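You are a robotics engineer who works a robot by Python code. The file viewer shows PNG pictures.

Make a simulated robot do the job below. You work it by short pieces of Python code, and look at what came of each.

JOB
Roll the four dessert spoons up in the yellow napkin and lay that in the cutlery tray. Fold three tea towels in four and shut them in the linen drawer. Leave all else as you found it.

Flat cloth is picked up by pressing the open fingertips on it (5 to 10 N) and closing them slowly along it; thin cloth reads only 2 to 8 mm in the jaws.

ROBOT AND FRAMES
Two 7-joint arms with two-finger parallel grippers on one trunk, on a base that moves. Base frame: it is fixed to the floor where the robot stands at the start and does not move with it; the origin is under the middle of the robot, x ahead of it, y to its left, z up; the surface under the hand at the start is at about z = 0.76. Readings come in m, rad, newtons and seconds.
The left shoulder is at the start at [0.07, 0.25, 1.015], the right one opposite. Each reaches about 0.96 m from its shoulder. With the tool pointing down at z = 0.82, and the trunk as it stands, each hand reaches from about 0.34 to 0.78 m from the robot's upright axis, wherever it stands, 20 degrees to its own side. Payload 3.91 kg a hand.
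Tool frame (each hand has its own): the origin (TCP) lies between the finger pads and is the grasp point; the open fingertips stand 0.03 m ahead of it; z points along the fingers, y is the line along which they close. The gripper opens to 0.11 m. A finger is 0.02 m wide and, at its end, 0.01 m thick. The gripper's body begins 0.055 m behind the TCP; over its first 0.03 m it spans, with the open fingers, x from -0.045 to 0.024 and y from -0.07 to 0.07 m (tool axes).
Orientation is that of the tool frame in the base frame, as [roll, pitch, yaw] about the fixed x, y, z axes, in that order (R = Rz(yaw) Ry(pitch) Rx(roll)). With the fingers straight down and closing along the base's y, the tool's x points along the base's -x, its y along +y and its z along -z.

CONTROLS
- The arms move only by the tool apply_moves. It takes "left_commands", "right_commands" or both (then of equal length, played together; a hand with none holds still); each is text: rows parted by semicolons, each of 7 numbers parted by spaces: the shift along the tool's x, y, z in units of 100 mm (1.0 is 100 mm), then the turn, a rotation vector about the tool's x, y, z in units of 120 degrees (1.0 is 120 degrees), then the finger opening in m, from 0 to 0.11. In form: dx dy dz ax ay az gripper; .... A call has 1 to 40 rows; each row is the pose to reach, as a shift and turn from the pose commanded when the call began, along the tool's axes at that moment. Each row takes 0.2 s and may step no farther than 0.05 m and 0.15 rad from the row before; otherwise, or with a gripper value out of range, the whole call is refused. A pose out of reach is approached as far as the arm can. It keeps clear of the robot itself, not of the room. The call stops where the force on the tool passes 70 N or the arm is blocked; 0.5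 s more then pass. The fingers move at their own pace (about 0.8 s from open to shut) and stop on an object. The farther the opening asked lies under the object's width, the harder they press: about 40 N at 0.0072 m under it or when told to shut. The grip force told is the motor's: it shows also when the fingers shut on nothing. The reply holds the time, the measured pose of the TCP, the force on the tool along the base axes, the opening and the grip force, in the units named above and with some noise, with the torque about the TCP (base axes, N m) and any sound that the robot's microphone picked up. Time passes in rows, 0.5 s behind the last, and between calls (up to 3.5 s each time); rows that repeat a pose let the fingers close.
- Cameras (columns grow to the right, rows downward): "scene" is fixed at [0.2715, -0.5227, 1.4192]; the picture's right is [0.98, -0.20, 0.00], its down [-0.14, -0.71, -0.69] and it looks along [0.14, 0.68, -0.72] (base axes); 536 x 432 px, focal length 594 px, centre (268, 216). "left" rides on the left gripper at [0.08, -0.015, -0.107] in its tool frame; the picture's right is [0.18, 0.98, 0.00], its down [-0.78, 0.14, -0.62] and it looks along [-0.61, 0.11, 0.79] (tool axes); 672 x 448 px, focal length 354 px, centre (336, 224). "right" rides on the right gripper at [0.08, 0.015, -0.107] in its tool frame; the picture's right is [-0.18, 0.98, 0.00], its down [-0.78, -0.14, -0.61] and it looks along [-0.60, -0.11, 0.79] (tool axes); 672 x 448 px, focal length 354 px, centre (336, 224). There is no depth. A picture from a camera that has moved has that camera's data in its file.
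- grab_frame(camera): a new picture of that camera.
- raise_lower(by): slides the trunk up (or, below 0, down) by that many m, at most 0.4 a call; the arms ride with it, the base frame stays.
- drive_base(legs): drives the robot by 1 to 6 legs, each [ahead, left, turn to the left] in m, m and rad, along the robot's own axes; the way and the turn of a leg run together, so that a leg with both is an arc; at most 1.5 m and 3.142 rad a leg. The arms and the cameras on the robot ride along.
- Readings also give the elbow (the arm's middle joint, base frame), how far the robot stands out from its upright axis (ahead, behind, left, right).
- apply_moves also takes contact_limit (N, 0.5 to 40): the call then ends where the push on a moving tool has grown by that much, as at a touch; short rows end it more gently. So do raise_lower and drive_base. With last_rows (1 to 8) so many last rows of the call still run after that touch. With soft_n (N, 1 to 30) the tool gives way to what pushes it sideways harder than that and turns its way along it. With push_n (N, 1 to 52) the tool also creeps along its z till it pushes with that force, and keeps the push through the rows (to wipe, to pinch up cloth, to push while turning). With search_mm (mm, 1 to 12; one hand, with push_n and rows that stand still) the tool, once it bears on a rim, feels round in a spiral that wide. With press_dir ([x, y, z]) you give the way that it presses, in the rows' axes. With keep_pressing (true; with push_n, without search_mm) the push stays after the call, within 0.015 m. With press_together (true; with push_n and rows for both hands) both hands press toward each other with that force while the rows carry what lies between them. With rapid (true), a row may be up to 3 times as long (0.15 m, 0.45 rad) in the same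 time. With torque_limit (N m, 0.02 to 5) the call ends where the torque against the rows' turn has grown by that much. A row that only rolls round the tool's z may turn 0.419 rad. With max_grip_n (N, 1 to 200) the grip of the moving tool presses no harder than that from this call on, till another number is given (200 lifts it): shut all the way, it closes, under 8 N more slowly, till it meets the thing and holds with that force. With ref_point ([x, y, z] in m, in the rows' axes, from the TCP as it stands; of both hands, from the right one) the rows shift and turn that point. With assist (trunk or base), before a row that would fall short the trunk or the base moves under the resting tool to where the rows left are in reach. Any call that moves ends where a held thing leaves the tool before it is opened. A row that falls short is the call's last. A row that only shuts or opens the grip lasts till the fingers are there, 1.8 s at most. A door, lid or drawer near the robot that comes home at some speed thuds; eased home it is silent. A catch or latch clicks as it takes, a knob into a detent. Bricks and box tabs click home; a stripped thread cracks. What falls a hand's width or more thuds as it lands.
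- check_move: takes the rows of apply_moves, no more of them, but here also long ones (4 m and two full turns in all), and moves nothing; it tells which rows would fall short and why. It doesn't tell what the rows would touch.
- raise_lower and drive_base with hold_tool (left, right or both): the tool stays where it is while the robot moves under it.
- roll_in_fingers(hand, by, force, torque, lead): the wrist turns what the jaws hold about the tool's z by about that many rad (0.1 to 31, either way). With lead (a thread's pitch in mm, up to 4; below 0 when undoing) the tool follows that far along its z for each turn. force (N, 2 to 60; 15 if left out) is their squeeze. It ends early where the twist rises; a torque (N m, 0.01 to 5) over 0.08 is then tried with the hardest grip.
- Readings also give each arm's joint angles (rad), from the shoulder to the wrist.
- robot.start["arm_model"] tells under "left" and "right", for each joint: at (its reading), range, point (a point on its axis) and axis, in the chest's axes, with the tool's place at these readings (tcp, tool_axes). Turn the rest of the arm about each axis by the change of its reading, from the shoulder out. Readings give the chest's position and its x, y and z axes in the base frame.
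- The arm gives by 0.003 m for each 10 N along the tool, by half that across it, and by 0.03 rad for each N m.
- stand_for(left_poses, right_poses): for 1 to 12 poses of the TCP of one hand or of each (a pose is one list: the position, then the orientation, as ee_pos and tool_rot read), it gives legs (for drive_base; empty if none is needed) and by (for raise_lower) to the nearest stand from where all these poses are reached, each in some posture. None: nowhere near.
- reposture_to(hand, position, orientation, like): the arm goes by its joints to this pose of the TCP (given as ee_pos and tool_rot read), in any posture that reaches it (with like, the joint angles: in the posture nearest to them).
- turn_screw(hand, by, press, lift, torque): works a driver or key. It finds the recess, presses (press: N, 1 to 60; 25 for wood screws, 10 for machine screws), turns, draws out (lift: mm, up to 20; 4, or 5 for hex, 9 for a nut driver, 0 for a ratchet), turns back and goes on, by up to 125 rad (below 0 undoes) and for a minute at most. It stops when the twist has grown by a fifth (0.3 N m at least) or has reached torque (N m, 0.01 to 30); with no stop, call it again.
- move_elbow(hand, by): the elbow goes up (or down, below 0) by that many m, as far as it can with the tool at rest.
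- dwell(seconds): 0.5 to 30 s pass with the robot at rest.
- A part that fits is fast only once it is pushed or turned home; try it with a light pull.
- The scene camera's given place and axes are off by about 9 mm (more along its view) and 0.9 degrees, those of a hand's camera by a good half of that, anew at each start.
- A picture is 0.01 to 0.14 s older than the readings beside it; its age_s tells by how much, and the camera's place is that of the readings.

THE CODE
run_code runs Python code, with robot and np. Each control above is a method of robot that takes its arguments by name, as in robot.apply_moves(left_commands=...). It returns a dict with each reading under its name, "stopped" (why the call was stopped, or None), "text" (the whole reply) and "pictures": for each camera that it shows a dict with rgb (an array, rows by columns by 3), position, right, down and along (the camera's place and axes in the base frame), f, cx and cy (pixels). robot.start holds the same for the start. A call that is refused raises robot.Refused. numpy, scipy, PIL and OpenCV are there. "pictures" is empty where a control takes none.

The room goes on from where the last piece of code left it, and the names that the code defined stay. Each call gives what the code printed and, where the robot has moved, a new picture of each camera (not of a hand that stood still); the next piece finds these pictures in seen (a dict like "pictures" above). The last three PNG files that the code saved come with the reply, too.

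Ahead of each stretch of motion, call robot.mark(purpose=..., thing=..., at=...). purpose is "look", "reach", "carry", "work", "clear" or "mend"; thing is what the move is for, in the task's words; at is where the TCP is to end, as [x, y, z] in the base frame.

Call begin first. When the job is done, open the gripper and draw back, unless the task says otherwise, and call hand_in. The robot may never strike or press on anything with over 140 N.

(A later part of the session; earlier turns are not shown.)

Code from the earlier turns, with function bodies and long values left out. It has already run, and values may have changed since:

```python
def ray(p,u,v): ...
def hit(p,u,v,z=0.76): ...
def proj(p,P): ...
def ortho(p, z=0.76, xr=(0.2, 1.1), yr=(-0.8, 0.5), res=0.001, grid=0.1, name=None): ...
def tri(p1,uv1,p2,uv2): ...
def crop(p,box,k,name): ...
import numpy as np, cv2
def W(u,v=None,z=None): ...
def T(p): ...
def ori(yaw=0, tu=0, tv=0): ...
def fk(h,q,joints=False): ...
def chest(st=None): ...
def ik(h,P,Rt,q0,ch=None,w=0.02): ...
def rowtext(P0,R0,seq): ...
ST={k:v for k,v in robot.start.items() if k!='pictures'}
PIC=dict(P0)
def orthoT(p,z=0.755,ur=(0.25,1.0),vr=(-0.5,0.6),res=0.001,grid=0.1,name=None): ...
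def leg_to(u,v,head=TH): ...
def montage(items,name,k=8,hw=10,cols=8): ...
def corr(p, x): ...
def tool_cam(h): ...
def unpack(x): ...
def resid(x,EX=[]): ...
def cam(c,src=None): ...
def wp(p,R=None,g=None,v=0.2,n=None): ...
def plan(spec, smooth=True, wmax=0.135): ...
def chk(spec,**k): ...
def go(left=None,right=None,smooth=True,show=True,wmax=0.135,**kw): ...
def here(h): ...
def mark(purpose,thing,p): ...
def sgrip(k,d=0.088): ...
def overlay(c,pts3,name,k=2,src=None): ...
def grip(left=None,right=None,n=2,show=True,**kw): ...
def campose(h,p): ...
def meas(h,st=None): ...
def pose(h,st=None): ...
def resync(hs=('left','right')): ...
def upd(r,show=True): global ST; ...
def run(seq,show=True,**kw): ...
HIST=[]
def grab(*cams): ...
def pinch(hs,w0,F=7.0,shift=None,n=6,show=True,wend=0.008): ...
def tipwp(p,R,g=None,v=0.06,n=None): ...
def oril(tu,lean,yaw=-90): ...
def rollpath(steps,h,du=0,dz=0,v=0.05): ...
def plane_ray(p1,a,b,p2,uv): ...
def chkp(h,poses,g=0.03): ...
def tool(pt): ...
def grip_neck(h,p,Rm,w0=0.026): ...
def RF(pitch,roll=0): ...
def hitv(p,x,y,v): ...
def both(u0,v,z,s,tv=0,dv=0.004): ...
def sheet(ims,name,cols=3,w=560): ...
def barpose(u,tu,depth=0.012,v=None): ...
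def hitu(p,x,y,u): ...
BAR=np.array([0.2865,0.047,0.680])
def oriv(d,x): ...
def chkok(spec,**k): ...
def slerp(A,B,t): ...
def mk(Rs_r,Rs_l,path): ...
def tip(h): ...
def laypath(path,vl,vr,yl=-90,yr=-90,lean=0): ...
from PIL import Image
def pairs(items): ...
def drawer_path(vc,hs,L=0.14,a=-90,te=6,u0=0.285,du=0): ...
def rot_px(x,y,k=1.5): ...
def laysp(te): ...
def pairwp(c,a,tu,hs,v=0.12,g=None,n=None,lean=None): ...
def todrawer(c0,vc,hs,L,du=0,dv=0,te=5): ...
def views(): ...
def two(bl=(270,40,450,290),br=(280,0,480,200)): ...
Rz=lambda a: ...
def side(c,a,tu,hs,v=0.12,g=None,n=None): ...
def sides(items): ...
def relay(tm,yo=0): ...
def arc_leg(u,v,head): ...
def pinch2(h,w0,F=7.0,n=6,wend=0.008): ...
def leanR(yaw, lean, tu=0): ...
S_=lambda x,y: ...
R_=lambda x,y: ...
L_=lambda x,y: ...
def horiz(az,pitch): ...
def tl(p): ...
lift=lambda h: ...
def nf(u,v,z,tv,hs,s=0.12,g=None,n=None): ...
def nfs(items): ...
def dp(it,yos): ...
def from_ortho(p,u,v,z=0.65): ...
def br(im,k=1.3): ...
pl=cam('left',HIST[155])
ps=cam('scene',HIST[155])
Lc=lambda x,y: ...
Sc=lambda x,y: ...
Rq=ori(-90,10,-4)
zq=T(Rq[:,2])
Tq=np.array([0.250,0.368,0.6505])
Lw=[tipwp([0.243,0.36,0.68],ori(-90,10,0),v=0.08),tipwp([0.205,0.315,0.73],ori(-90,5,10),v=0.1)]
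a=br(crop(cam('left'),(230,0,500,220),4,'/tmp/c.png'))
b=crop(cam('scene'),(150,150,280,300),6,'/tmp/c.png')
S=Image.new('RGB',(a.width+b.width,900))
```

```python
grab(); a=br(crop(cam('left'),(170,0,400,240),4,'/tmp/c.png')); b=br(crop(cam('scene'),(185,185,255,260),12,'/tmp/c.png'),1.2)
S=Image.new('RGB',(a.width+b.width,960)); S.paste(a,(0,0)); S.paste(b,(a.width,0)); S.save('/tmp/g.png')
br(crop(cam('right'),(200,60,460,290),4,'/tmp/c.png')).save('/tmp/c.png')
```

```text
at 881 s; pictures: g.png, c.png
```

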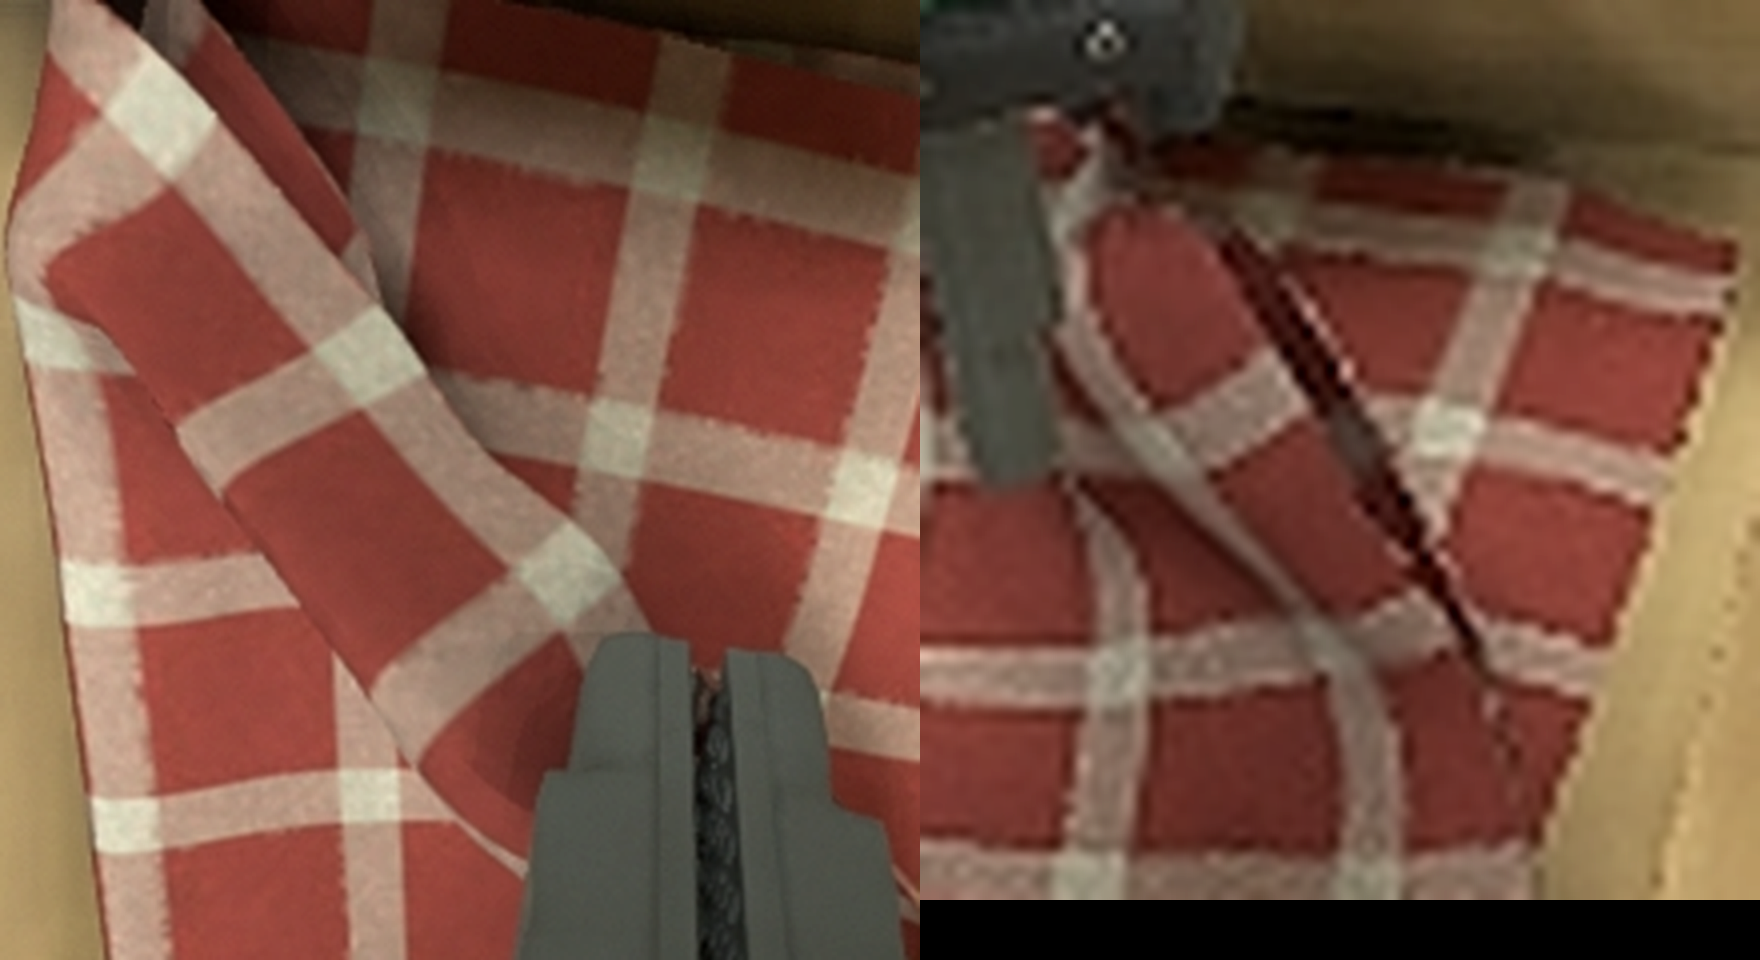

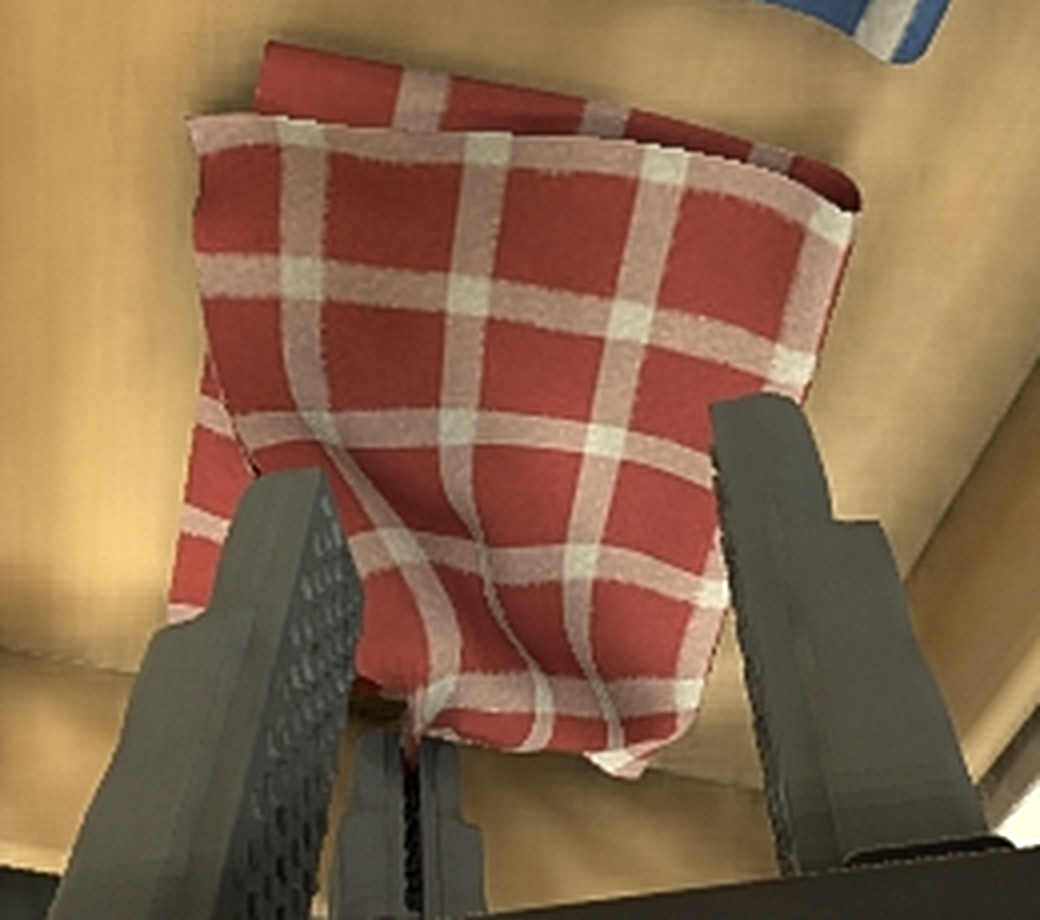

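```python
Lw=[tipwp([0.172,0.295,0.725],ori(-90,0,3),v=0.08)]
mark('look','red tea towel',Lw[0]['p'])
if chkok(dict(left=Lw)): r=go(left=Lw)
grab(); a=br(crop(cam('left'),(230,0,500,240),4,'/tmp/c.png')); b=br(crop(cam('scene'),(175,185,255,265),12,'/tmp/c.png'),1.2)
S=Image.new('RGB',(a.width+b.width,960)); S.paste(a,(0,0)); S.paste(b,(a.width,0)); S.save('/tmp/g.png')
```

```text
3 rows: every row is in reach
L uvz [0.1725 0.2941 0.7539] zdir [-0.01  0.05 -1.  ] yaw -90 w 0.0026 gf 40.4 F [ 0.4 -0.1  0.1] q [ 1.    0.32 -2.05  2.16  0.77 -1.45  0.48]
at 882 s; pictures: scene, left, c.png
```

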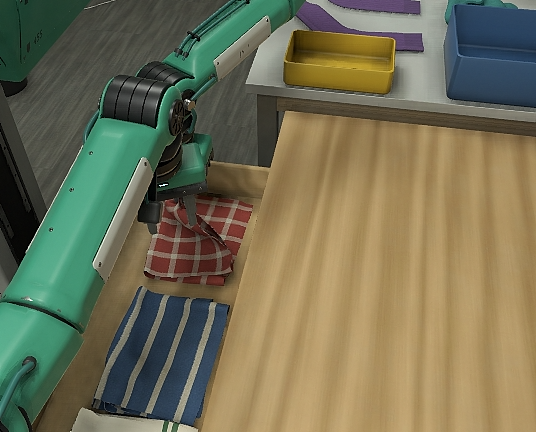

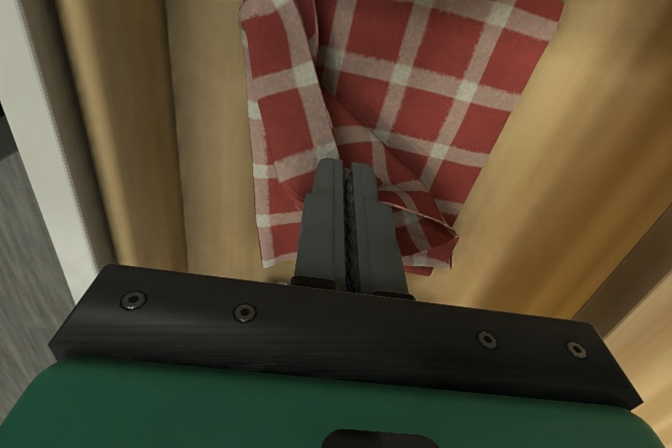

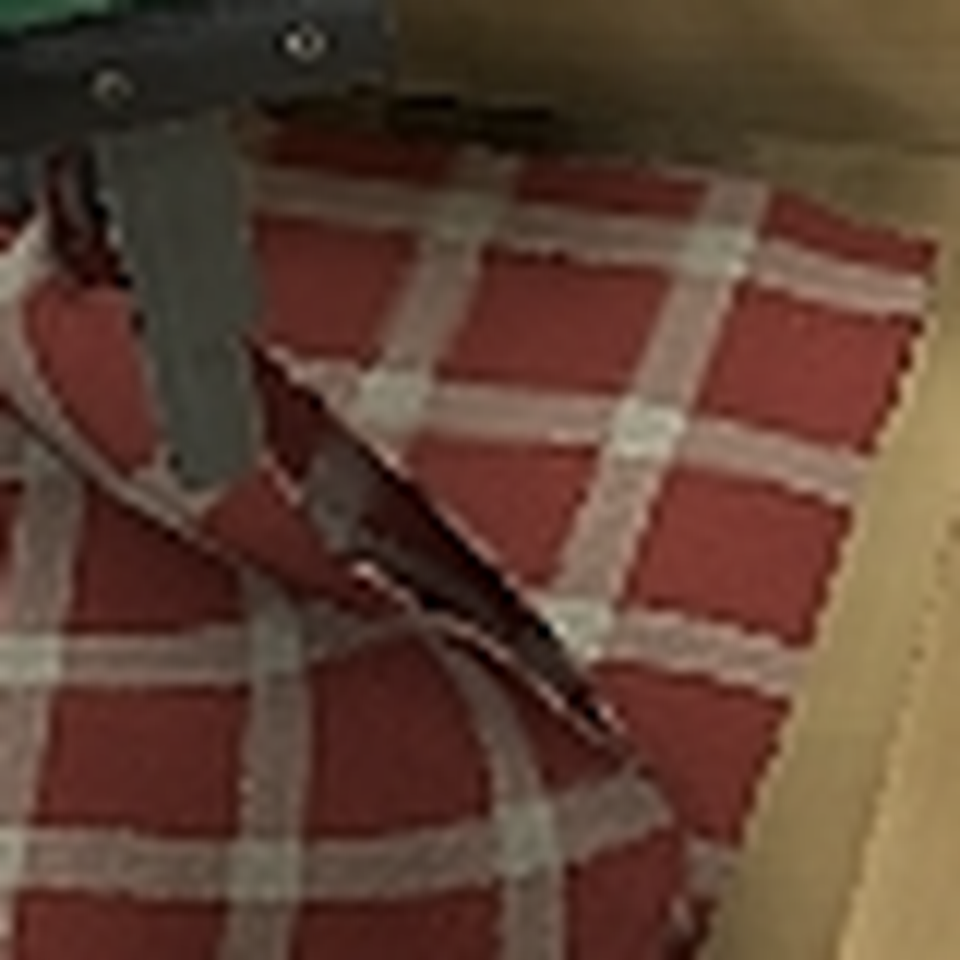

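```python
grab('left'); br(crop(cam('left'),(270,0,480,290),5,'/tmp/h.png'),1.5).save('/tmp/h.png')
```

```text
at 882 s; pictures: h.png
```

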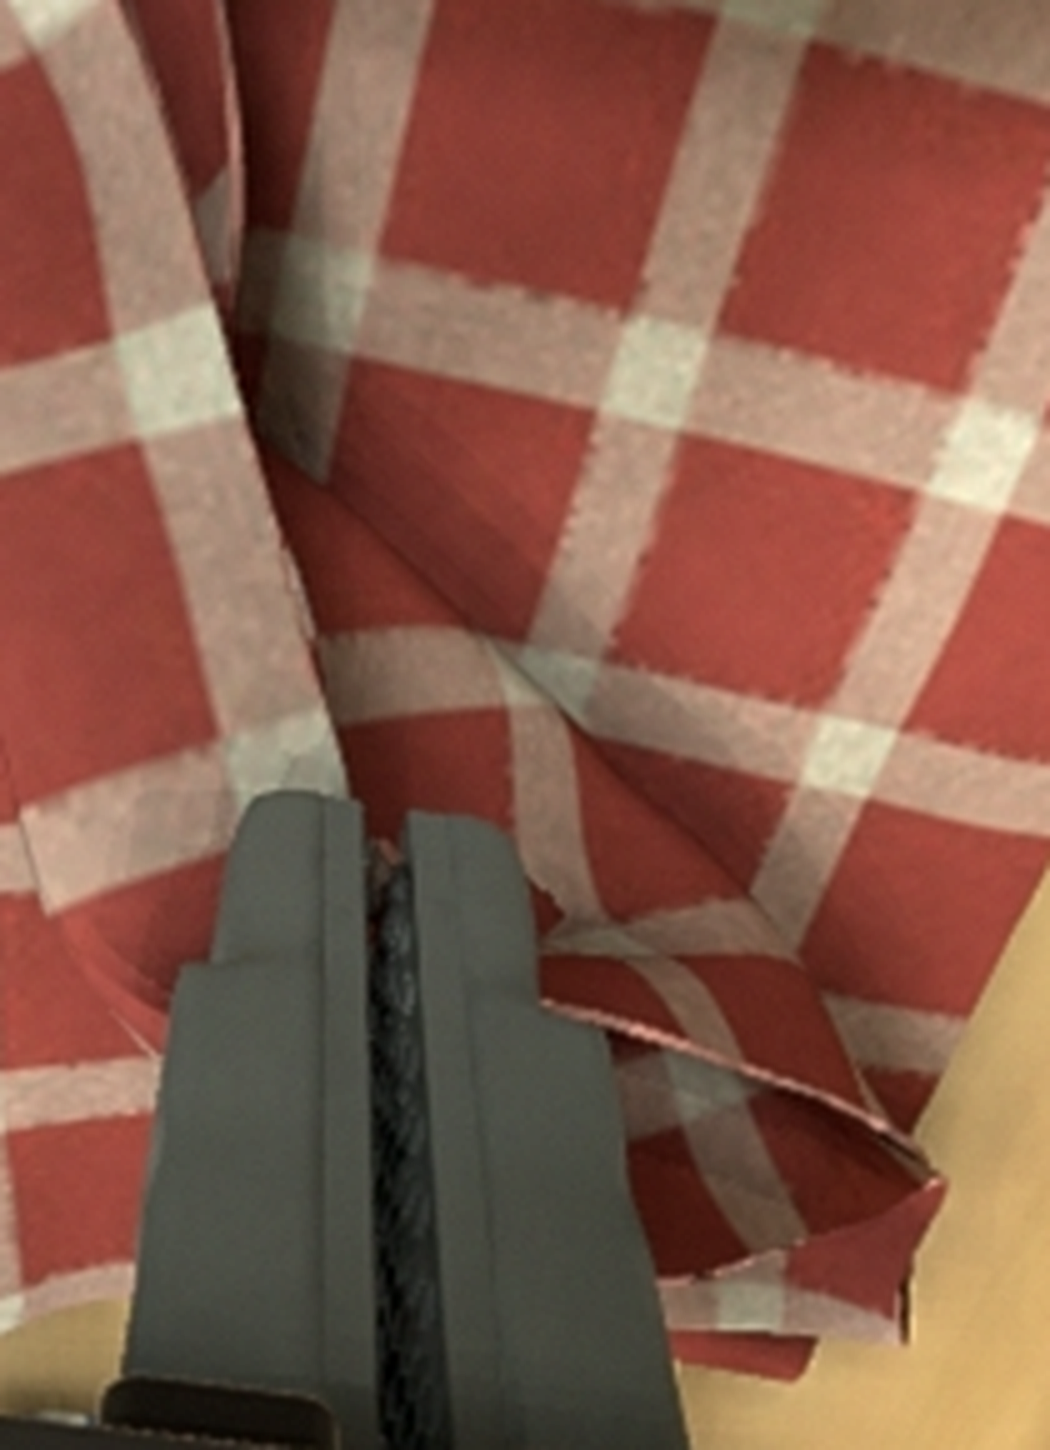

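View /tmp/h.png

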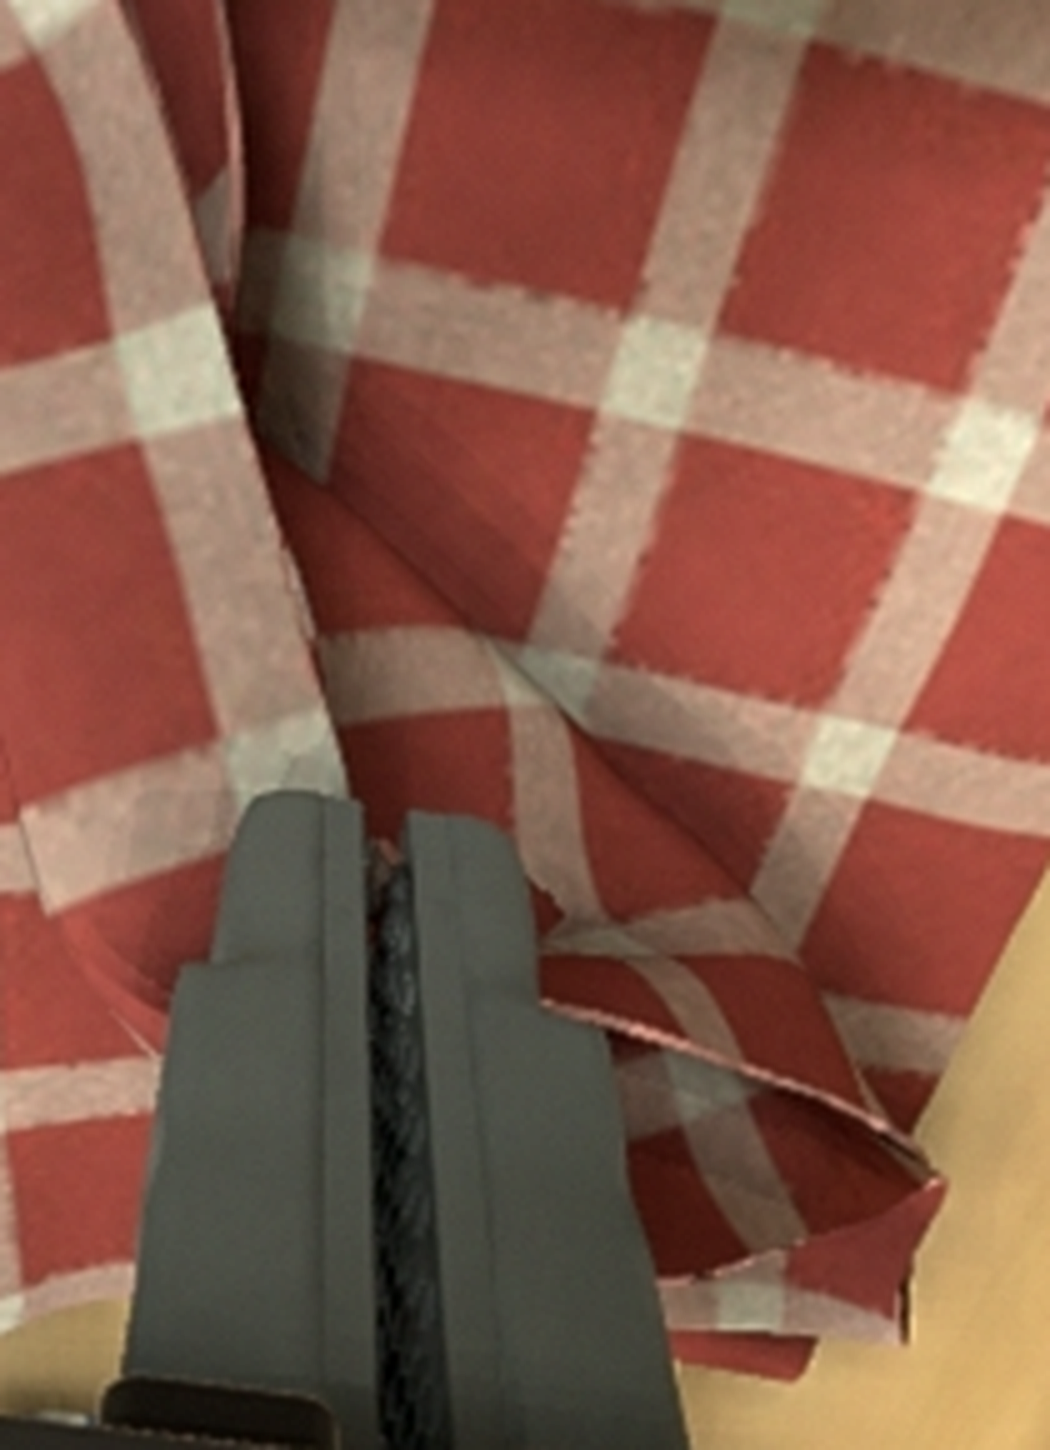

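```python
Lw=[tipwp([0.195,0.315,0.733],ori(-90,8,-28),v=0.08)]
mark('mend','red tea towel',Lw[0]['p'])
if chkok(dict(left=Lw)): r=go(left=Lw)
grab('left','scene'); br(crop(cam('left'),(230,0,480,250),4,'/tmp/i.png'),1.5).save('/tmp/i.png')
```

```text
5 rows: every row is in reach
L uvz [0.1914 0.3294 0.759 ] zdir [ 0.13 -0.47 -0.87] yaw -92 w 0.0026 gf 40.3 F [-0.1  0.1 -0.4] q [ 0.94  0.73 -2.1   2.28  0.21 -0.88  0.45]
at 884 s; pictures: scene, left, i.png
```

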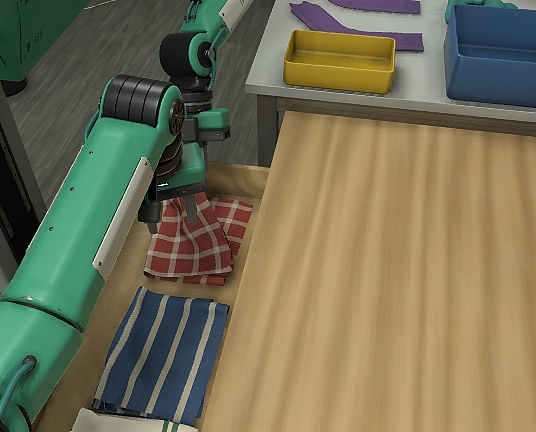

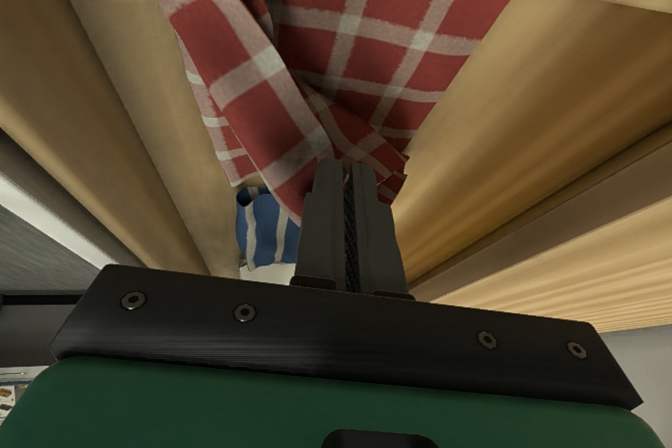

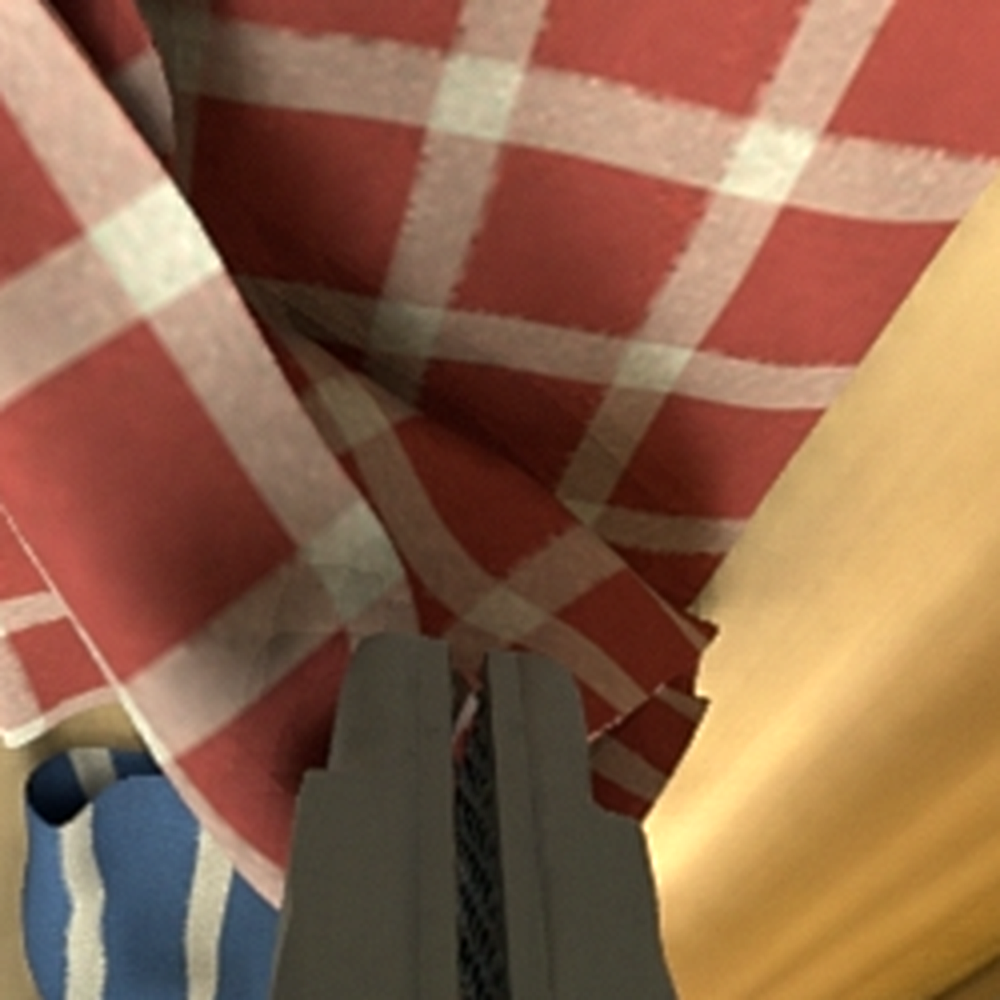

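```python
Rq=ori(-90,13,-4); zq=T(Rq[:,2]); Tq=np.array([0.252,0.370,0.661])
mark('mend','red tea towel',Tq-0.03*zq)
Lw=[tipwp([0.228,0.348,0.708],ori(-90,11,-14),v=0.1),tipwp([0.248,0.367,0.675],Rq,v=0.08),tipwp(Tq,Rq,v=0.05)]
if chkok(dict(left=Lw)):
    r=go(left=Lw,show=False); print(tip('left'),T(ST['left_ft_force']))
    mark('clear','red tea towel',[0.22,0.35,0.87])
    Lw=[tipwp(Tq+[0,0,0.001],Rq,0.012,0.05,2),tipwp(Tq-0.008*zq,Rq,0.024,0.05,2),tipwp(Tq-0.05*zq+[0.003,0,0],Rq,0.026,0.1),tipwp([0.215,0.335,0.83],ori(-90,3,0),0.06,0.2)]
    if chkok(dict(left=Lw)): r=go(left=Lw,max_grip_n=200)
grab(); pl=cam('left'); pr=cam('right'); ps=cam('scene')
sheet([orthoT(p,z=0.652,ur=(0.07,0.34),vr=(0.12,0.44),res=0.0005,grid=0.05) for p in (pl,pr,ps)],'/tmp/s.png',cols=3,w=640)
```

```text
8 rows: every row is in reach
[0.2519 0.3696 0.6612] [-0.5188  0.2256  0.5   ]
11 rows: every row is in reach
L uvz [0.2152 0.335  0.8594] zdir [ 0.05 -0.   -1.  ] yaw -90 w 0.06 gf 0.2 F [-0.2  1.3 -0.2] q [ 1.19  0.49 -1.93  2.4   0.89 -1.5   0.44]
at 889 s; pictures: scene, left, s.png
```

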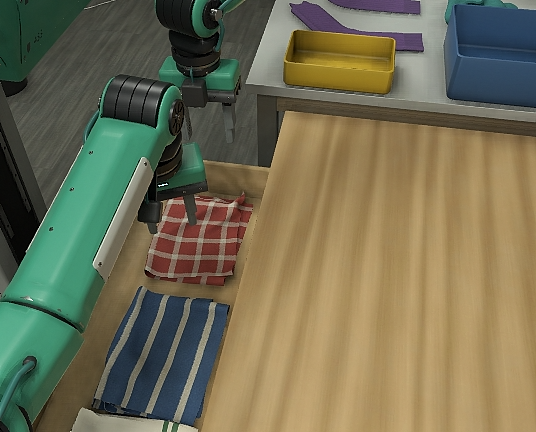

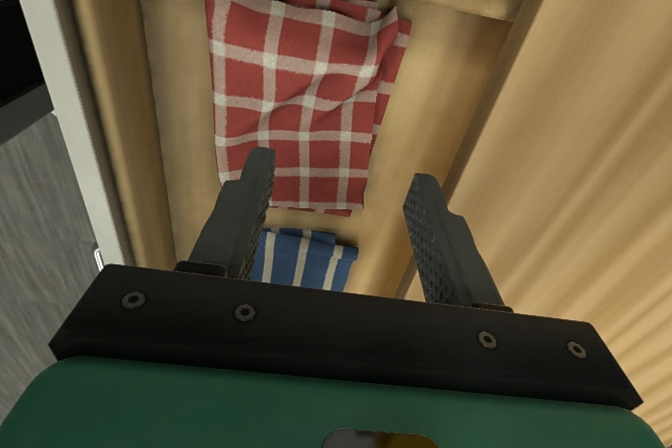

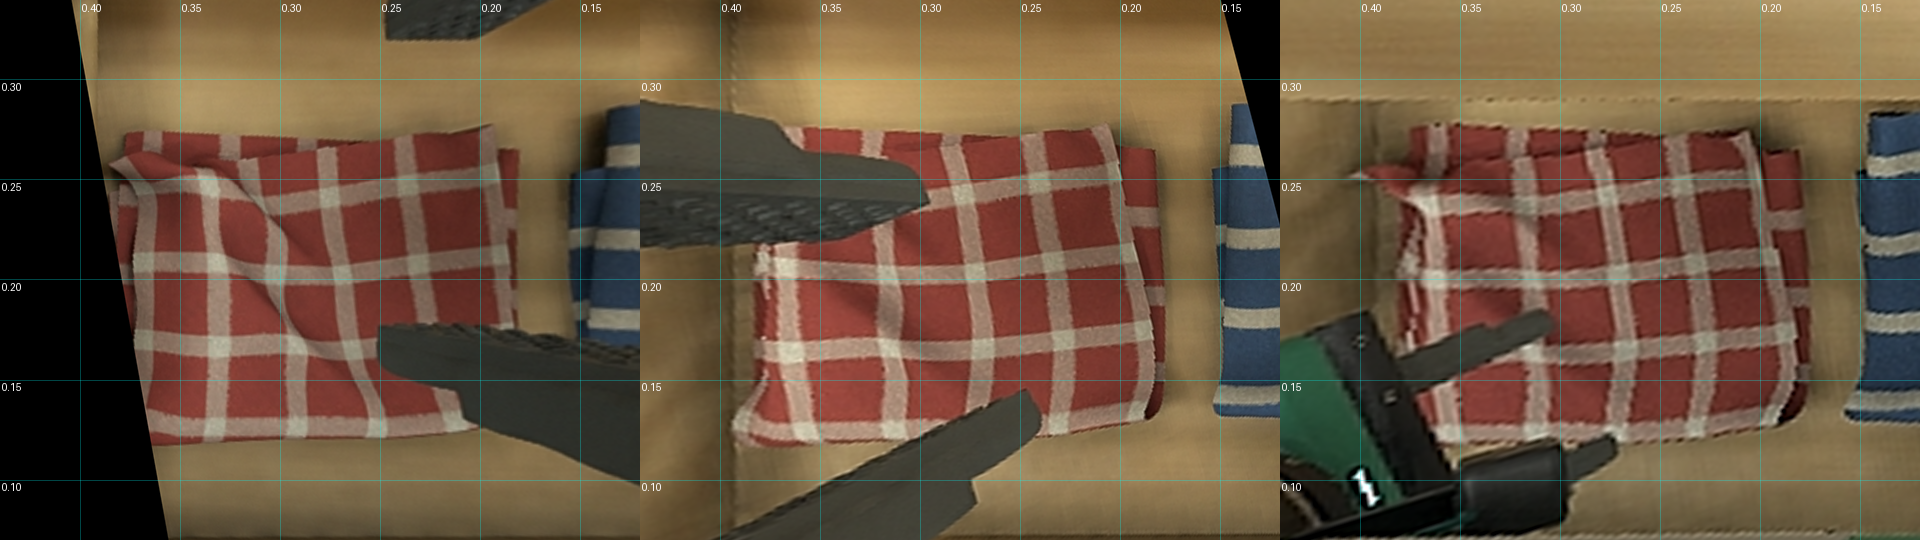

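```python
print(BAR, T(hit(cam('scene'),57,279,0.68)),T(hit(cam('scene'),9,362,0.68)))
def closing(yaw):
    def bp(u,tu,depth=0.012):
        Rm=ori(yaw,tu); z=T(Rm[:,2]); return np.array([u,BAR[1],BAR[2]])+(depth-0.03)*z,Rm
    p0,R0=bp(0.005,0)
    app=[wp([0.17,0.085,0.84],ori(-245+(yaw+245)*0.45),0.035,0.2),wp([0.09,0.055,0.795],ori(-245+(yaw+245)*0.85),0.03,0.2),wp([0.005,0.047,0.78],R0,0.03,0.15),wp(p0,R0,0.03,0.1)]
    push=[wp(*bp(u,tu),v=0.12) for u,tu in ((0.08,8),(0.17,20),(0.24,31),(0.2865,35))]
    return app,push,bp
for yaw in (-90,-270):
    app,push,bp=closing(yaw); print(yaw,end=' '); chkok(dict(right=app+push))
```

```text
[0.2865 0.047  0.68  ] [0.0079 0.1283 0.68  ] [ 0.0032 -0.0231  0.68  ]
-90 41 rows: right hand would fall short: row 10, 11, 12, 13, 14, 15, 16, 17, 18, 19, 20, 21, 22, 23, 24, 25, 26, 27, 28, 29, 30, 31, 32, 33, 34, 35, 36, 37, 38, 39, 40 (row 10: joint 4 at its end (1 is at the shoulder); short by 0.005 m and 0.07 rad; another posture of the arm reaches the last pose; with assist the robot looks for a place from which the rows are in reach)
-270 26 rows: right hand would fall short: row 3, 4, 5, 6, 7, 8, 9, 10, 11, 12, 13, 14, 15, 16, 17, 18, 19, 20, 21, 22, 23, 24, 25, 26 (row 3: joint 4 at its end (1 is at the shoulder); short by 0.032 m and 0.052 rad; another posture of the arm reaches the last pose; with assist the robot looks for a place from which the rows are in reach)
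at 889 s; pictures: scene
```

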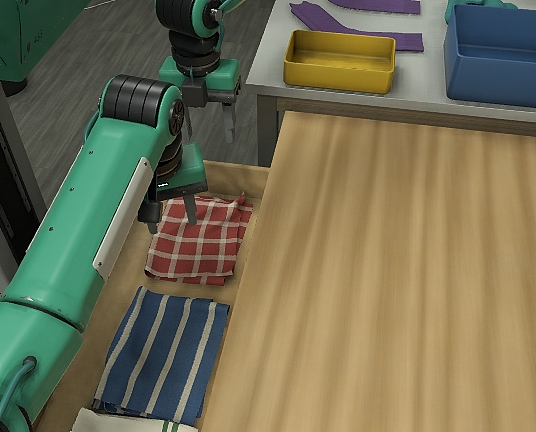

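```python
def closing2(yaw,du):
    def bp(u,tu,depth=0.012):
        Rm=ori(yaw,tu); z=T(Rm[:,2]); return np.array([u+du,BAR[1],BAR[2]])+(depth-0.03)*z,Rm
    p0,R0=bp(0.0055,0)
    app=[wp([0.0055+du,0.08,0.81],ori(-245+(yaw+245)*0.7),0.032,0.2),wp([0.0055+du,0.047,0.765],R0,0.03,0.15),wp(p0,R0,0.03,0.1)]
    push=[wp(*bp(u,tu),v=0.12) for u,tu in ((0.08,8),(0.17,20),(0.24,31),(0.2865,35))]
    return app,push,bp
for du in (0.2,0.25):
  for yaw in (-270,-90):
    app,push,bp=closing2(yaw,du); print(du,yaw,end=' '); chkok(dict(right=app+push))
```

```text
0.2 -270 21 rows: right hand would fall short: row 19, 20, 21 (row 19: joint 5, 7 at its end (1 is at the shoulder); short by 0.022 m and 0.07 rad; another posture of the arm reaches the last pose; with assist the robot looks for a place from which the rows are in reach)
0.2 -90 38 rows: right hand would fall short: row 36, 37, 38 (row 36: joint 5 at its end (1 is at the shoulder); short by 0.019 m and 0.052 rad; another posture of the arm reaches the last pose; with assist the robot looks for a place from which the rows are in reach)
0.25 -270 21 rows: every row is in reach
0.25 -90 38 rows: every row is in reach
at 889 s; pictures: scene
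```

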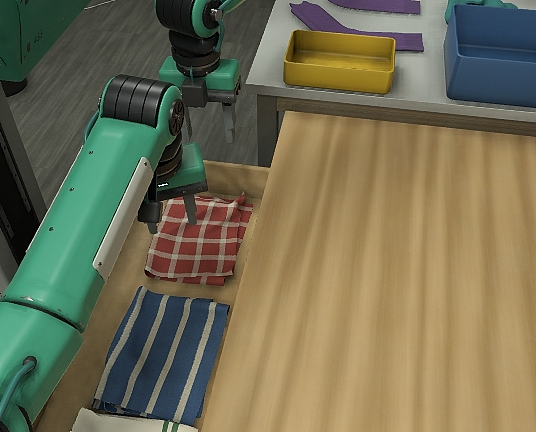

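```python
app,push,bp=closing2(-270,0.26)
ok=chkok(dict(right=[dict(w,p=w['p']+[0,0.06,0]) for w in app+push]))
leg=arc_leg(-0.067-0.26,0.254-(0.06 if ok else 0),0); print(leg)
mark('reach','linen drawer',[0.0055,0.047,0.698])
r=robot.drive_base(legs=[leg]); upd(r,True); resync()
x,y,hd=ST['robot x, y, heading']; print(T([x,y,0]),np.degrees(hd)+21.5, r['stopped'])
grab()
```

```text
21 rows: every row is in reach
[-0.25999310263463715, -0.060726150249932616, 0.00575421082121913]
L uvz [-0.0399  0.2779  0.8583] zdir [ 0.05 -0.   -1.  ] yaw -89 w 0.06 gf 0.0 F [0.6 0.1 0.1] q [ 1.19  0.49 -1.93  2.4   0.9  -1.5   0.44]
R uvz [-0.0432  0.0879  0.8475] zdir [-0.01  0.16 -0.99] yaw 115 w 0.0436 gf 0.0 F [-0.6  0.2  0.5] q [ 0.51  0.72 -1.28  2.44 -2.41  1.64  2.62]
[-0.3167  0.1974  0.    ] 0.12867424162029195 None
at 891 s; pictures: scene, right, left
```

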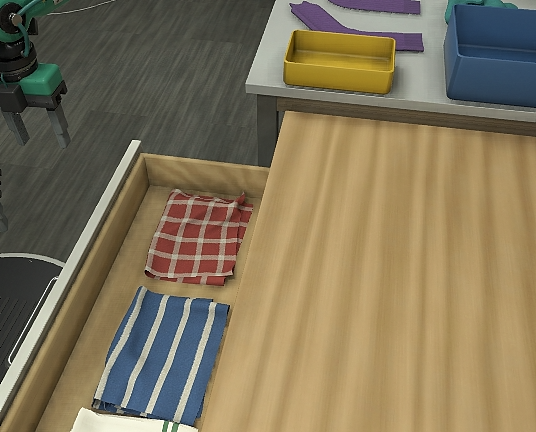

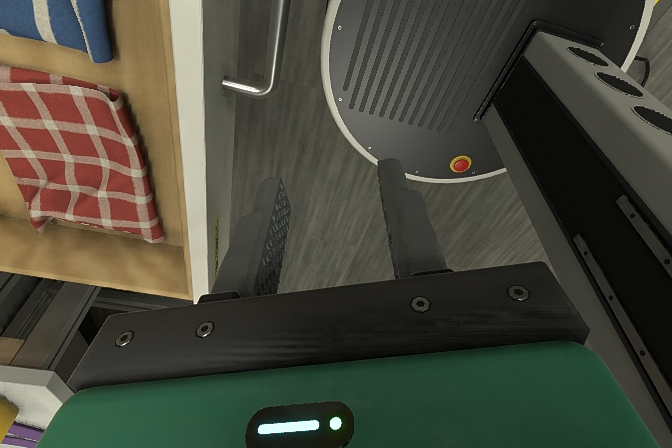

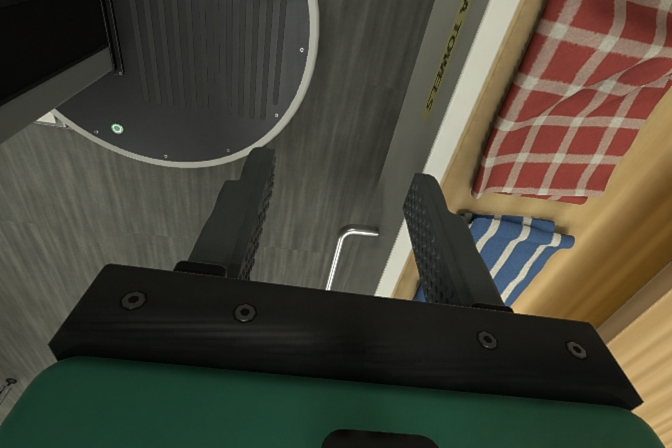

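```python
pl=cam('left'); pr=cam('right')
p,e=tri(pl,(345,231),pr,(267,90)); print('bar corner',T(p),e)
for px in ((278,40),(283,10)): print(T(hit(pr,*px,z=0.68)))
br(crop(pl,(0,340,90,430),8,'/tmp/j.png'),1.8).save('/tmp/j.png')
app,push,bp=closing2(-270,0.0)
mark('reach','linen drawer',app[-1]['p'])
if chkok(dict(right=app+push)):
    r=go(right=app,show=False); print(here('right'),T(ST['right_ft_force']))
    r=go(right=[wp(app[-1]['p'],app[-1]['R'],0.0,n=4)],max_grip_n=25)
```

```text
bar corner [0.0055 0.1274 0.6811] 0.0032134490551367825
[0.0038 0.0889 0.68  ]
[0.003  0.0692 0.68  ]
21 rows: every row is in reach
[0.0052 0.047  0.698 ] [-0.5357  0.5413  0.2   ]
R uvz [0.0042 0.047  0.698 ] zdir [ 0.  0. -1.] yaw 90 w 0.0118 gf 22.0 F [1.1 0.5 0.2] q [ 0.37  0.7  -1.26  2.04 -2.59  1.47  2.8 ]
at 895 s; pictures: scene, right, j.png
```

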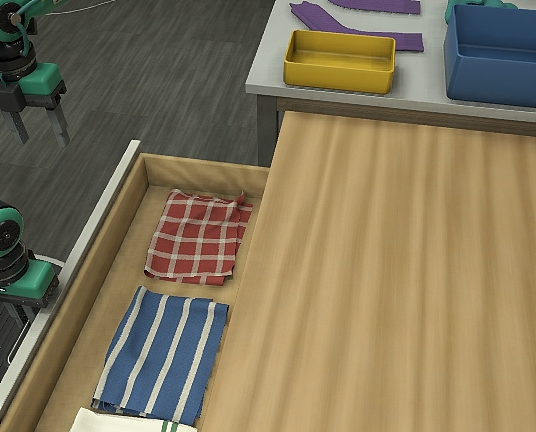

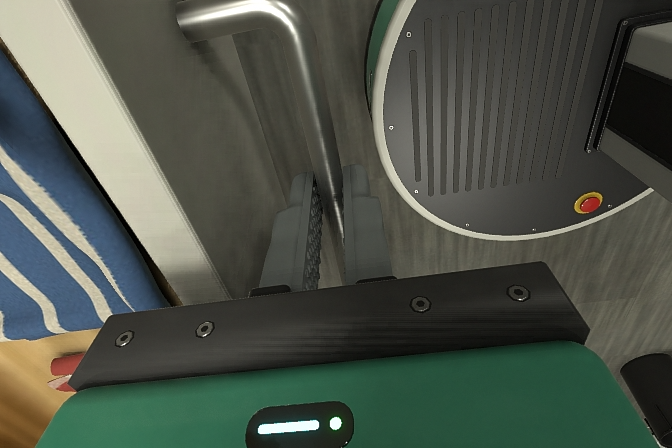

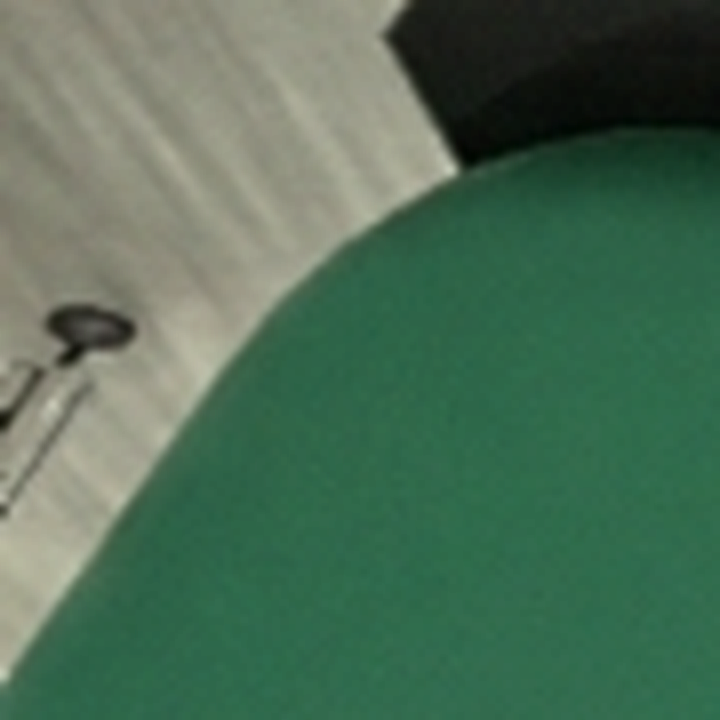

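```python
import inspect
print(ST)
print(here('right'))
p=grab('scene','right','left')
```

```text
{'stopped': None, 'text': "time_s: 894.5\nleft_ee_pos: [0.0627, 0.2725, 0.8601]\nleft_tool_rot: [3.086, 0.004, 1.204]\nleft_ft_force: [1.2, -0.3, 0.4]\nleft_ft_torque: [0.01, -0.05, 0.02]\nleft_grip_width: 0.06\nleft_finger_force: 0.1\nleft_joint angles: [1.194, 0.49, -1.93, 2.396, 0.895, -1.497, 0.438]\nleft_elbow: [0.3034, 0.5471, 1.0969]\nright_ee_pos: [0.0211, 0.0422, 0.698]\nright_tool_rot: [-3.14, 0.002, -1.94]\nright_ft_force: [1.2, 0.1, 0.2]\nright_ft_torque: [0.0, -0.01, 0.2]\nright_grip_width: 0.0118\nright_finger_force: 22.0\nright_joint angles: [0.37, 0.7, -1.264, 2.037, -2.588, 1.473, 2.805]\nright_elbow: [-0.2289, -0.23, 0.9426]\nright joints allow a turn about the tool's z of: [0.524, -6.283]\ntrunk travel left (down, up): [-0.671, 0.269]\nrobot x, y, heading: [-0.2222, 0.2997, -0.373]\nstands out: [0.492, 0.29, 0.499, 0.571]\nchest position: [-0.2225, 0.2978, 1.2359]\nchest axes: [[0.9307, -0.3657, -0.0029], [0.3657, 0.9307, 0.0003], [0.0026, -0.0013, 1.0]]", 'time_s': 894.5, 'left_ee_pos': [0.0627, 0.2725, 0.8601], 'left_tool_rot': [3.086, 0.004, 1.204], 'left_ft_force': [1.2, -0.3, 0.4], 'left_ft_torque': [0.01, -0.05, 0.02], 'left_grip_width': 0.06, 'left_finger_force': 0.1, 'left_joint angles': [1.194, 0.49, -1.93, 2.396, 0.895, -1.497, 0.438], 'left_elbow': [0.3034, 0.5471, 1.0969], 'right_ee_pos': [0.0211, 0.0422, 0.698], 'right_tool_rot': [-3.14, 0.002, -1.94], 'right_ft_force': [1.2, 0.1, 0.2], 'right_ft_torque': [0.0, -0.01, 0.2], 'right_grip_width': 0.0118, 'right_finger_force': 22.0, 'right_joint angles': [0.37, 0.7, -1.264, 2.037, -2.588, 1.473, 2.805], 'right_elbow': [-0.2289, -0.23, 0.9426], 'trunk travel left (down, up)': [-0.671, 0.269], 'robot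 x, y, heading': [-0.2222, 0.2997, -0.373], 'stands out': [0.492, 0.29, 0.499, 0.571], 'chest position': [-0.2225, 0.2978, 1.2359], 'chest axes': [[0.9307, -0.3657, -0.0029], [0.3657, 0.9307, 0.0003], [0.0026, -0.0013, 1.0]], 'arm_model': {'left': {'at': [1.55317, 0.37594, -1.12137, 1.69978, 1.61111, -2.01149, 1.32872], 'range': [[-1.15192, 2.96706], [-0.40143, 2.56563], [-2.56563, 2.56563], [0.03491, 2.51327], [-2.86234, 2.86234], [-2.00713, 2.00713], [-3.00197, 3.00197]], 'point': [[0.0663, 0.1756, 0.0004], [0.0663, 0.2512, 0.0003], [0.1779, 0.2953, -0.0013], [0.4451, 0.3813, 0.0035], [0.4898, 0.2825, 0.0551], [0.5437, 0.0617, 0.1631], [0.5441, 0.0617, 0.1081]], 'axis': [[0.0, -1.0, 0.0012], [0.014, 0.0012, 0.9999], [-0.9301, -0.3671, 0.0134], [0.1469, -0.4052, -0.9023], [-0.2143, 0.8775, -0.429], [-0.9708, -0.2399, -0.0057], [-0.0061, 0.0013, 1.0]], 'slides': [False, False, False, False, False, False, False], 'tcp': [0.5449, 0.0615, -0.0269], 'tool_axes': [[-1.0, -0.0003, -0.0061], [-0.0002, 1.0, -0.0013], [0.0061, -0.0013, -1.0]]}, 'right': {'at': [1.15035, 1.22191, -0.72937, 2.20016, -1.42105, 2.00905, -2.19021], 'range': [[-1.15192, 2.96706], [-0.40143, 2.56563], [-2.56563, 2.56563], [0.03491, 2.51327], [-2.86234, 2.86234], [-2.00713, 2.00713], [-3.00197, 3.00197]], 'point': [[0.0663, -0.1732, 0.0008], [0.0663, -0.2488, 0.0009], [0.1038, -0.3616, -0.0156], [0.2088, -0.6202, -0.0455], [0.2861, -0.5454, 0.0079], [0.4177, -0.3597, 0.1152], [0.4181, -0.3598, 0.0602]], 'axis': [[0.0, -1.0, 0.0012], [-0.4049, -0.0011, -0.9144], [0.3125, -0.9399, -0.1373], [-0.3709, -0.2538, 0.8933], [0.523, 0.7378, 0.4267], [-0.8141, 0.5807, -0.0061], [0.0064, -0.0014, -1.0]], 'slides': [False, False, False, False, False, False, False], 'tcp': [0.4189, -0.36, -0.0748], 'tool_axes': [[-1.0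, 0.0002, -0.0064], [0.0002, 1.0, -0.0014], [0.0064, -0.0014, -1.0]]}}, "left joints allow a turn about the tool's z of": [4.014, -3.142], "right joints allow a turn about the tool's z of": [0.524, -6.283], 'stopped in row 5 (left hand)': "the force on the tool changed by as much as was asked; the commanded pose now lies on the row's line, as far along as the tool got", 'left_mean force': [1.88, -0.52, 7.98], 'right_mean force': [-0.15, 0.25, -0.12], 'stopped in row 6 (left hand)': "the force on the tool changed by as much as was asked; the commanded pose now lies on the row's line, as far along as the tool got", 'stopped in row 7 (left hand)': "the force on the tool changed by as much as was asked; the commanded pose now lies on the row's line, as far along as the tool got", 'stopped in row 10 (right hand)': 'the held thing left the tool; the commanded pose is now the measured one', 'stopped in row 12 (left hand)': 'the held thing left the tool; the commanded pose is now the measured one', 'heard': 'thud', 'stopped in row 4 (left hand)': "the force on the tool changed by as much as was asked; the commanded pose now lies on the row's line, as far along as the tool got", 'left hand out of reach, approached as far as the arm can': 'row 29 (row 29: joint 7 at its end (1 is at the shoulder); short by 0.018 m and 0.105 rad)', 'stopped in row 6 (right hand)': "the force on the tool changed by as much as was asked; the commanded pose now lies on the row's line, as far along as the tool got", 'stopped in row 7 (right hand)': "the force on the tool changed by as much as was asked; the commanded pose now lies on the row's line, as far along as the tool got", 'stopped in row 8 (left hand)': "the force on the tool changed by as much as was asked; the commanded pose now lies on the row's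 line, as far along as the tool got", 'stopped in row 9 (right hand)': "the force on the tool changed by as much as was asked; the commanded pose now lies on the row's line, as far along as the tool got"}
[0.0052 0.047  0.698 ]
at 895 s; pictures: none, as the robot has not moved
```

```python
from PIL import Image
for c in ('scene','right','left'):
    Image.fromarray(np.asarray(PIC[c]['rgb']).astype('uint8')).save(f'/tmp/pre_{c}.png')
app,push,bp=closing2(-270,0.0)
for w in push: print(w['p'])
```

```text
[0.0775 0.047  0.6978]
[0.1638 0.047  0.6969]
[0.2307 0.047  0.6954]
[0.2762 0.047  0.6947]
at 895 s; pictures: pre_scene.png, pre_right.png, pre_left.png
```

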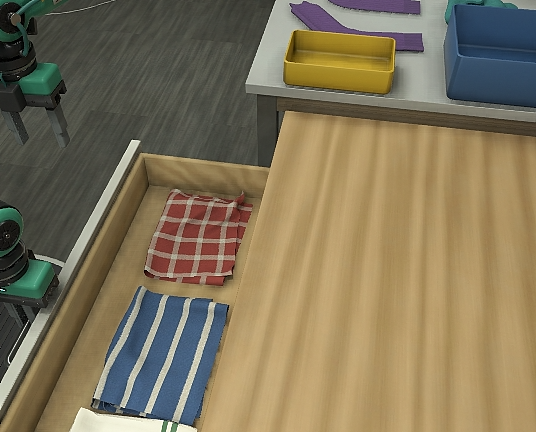

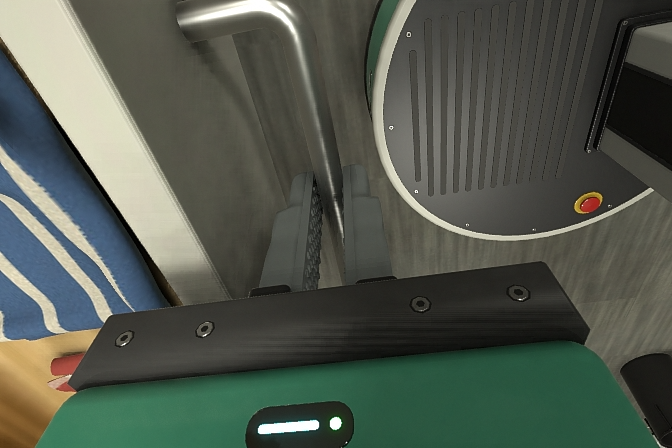

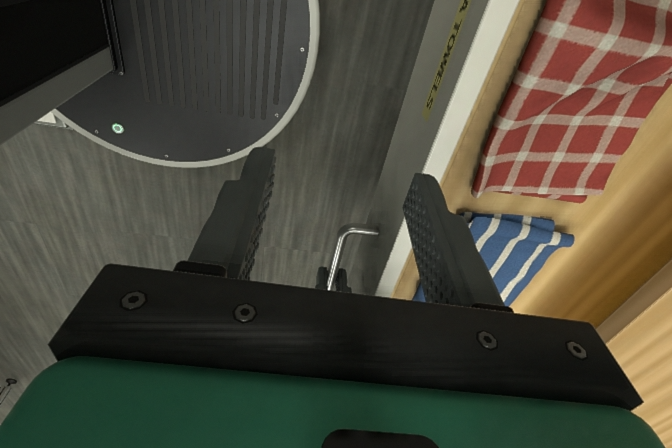

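```python
im=Image.fromarray(np.asarray(PIC['scene']['rgb']).astype('uint8')).crop((130,140,290,300)).resize((960,960),Image.LANCZOS); im.save('/tmp/red_c.png')
```

```text
at 895 s; pictures: red_c.png
```

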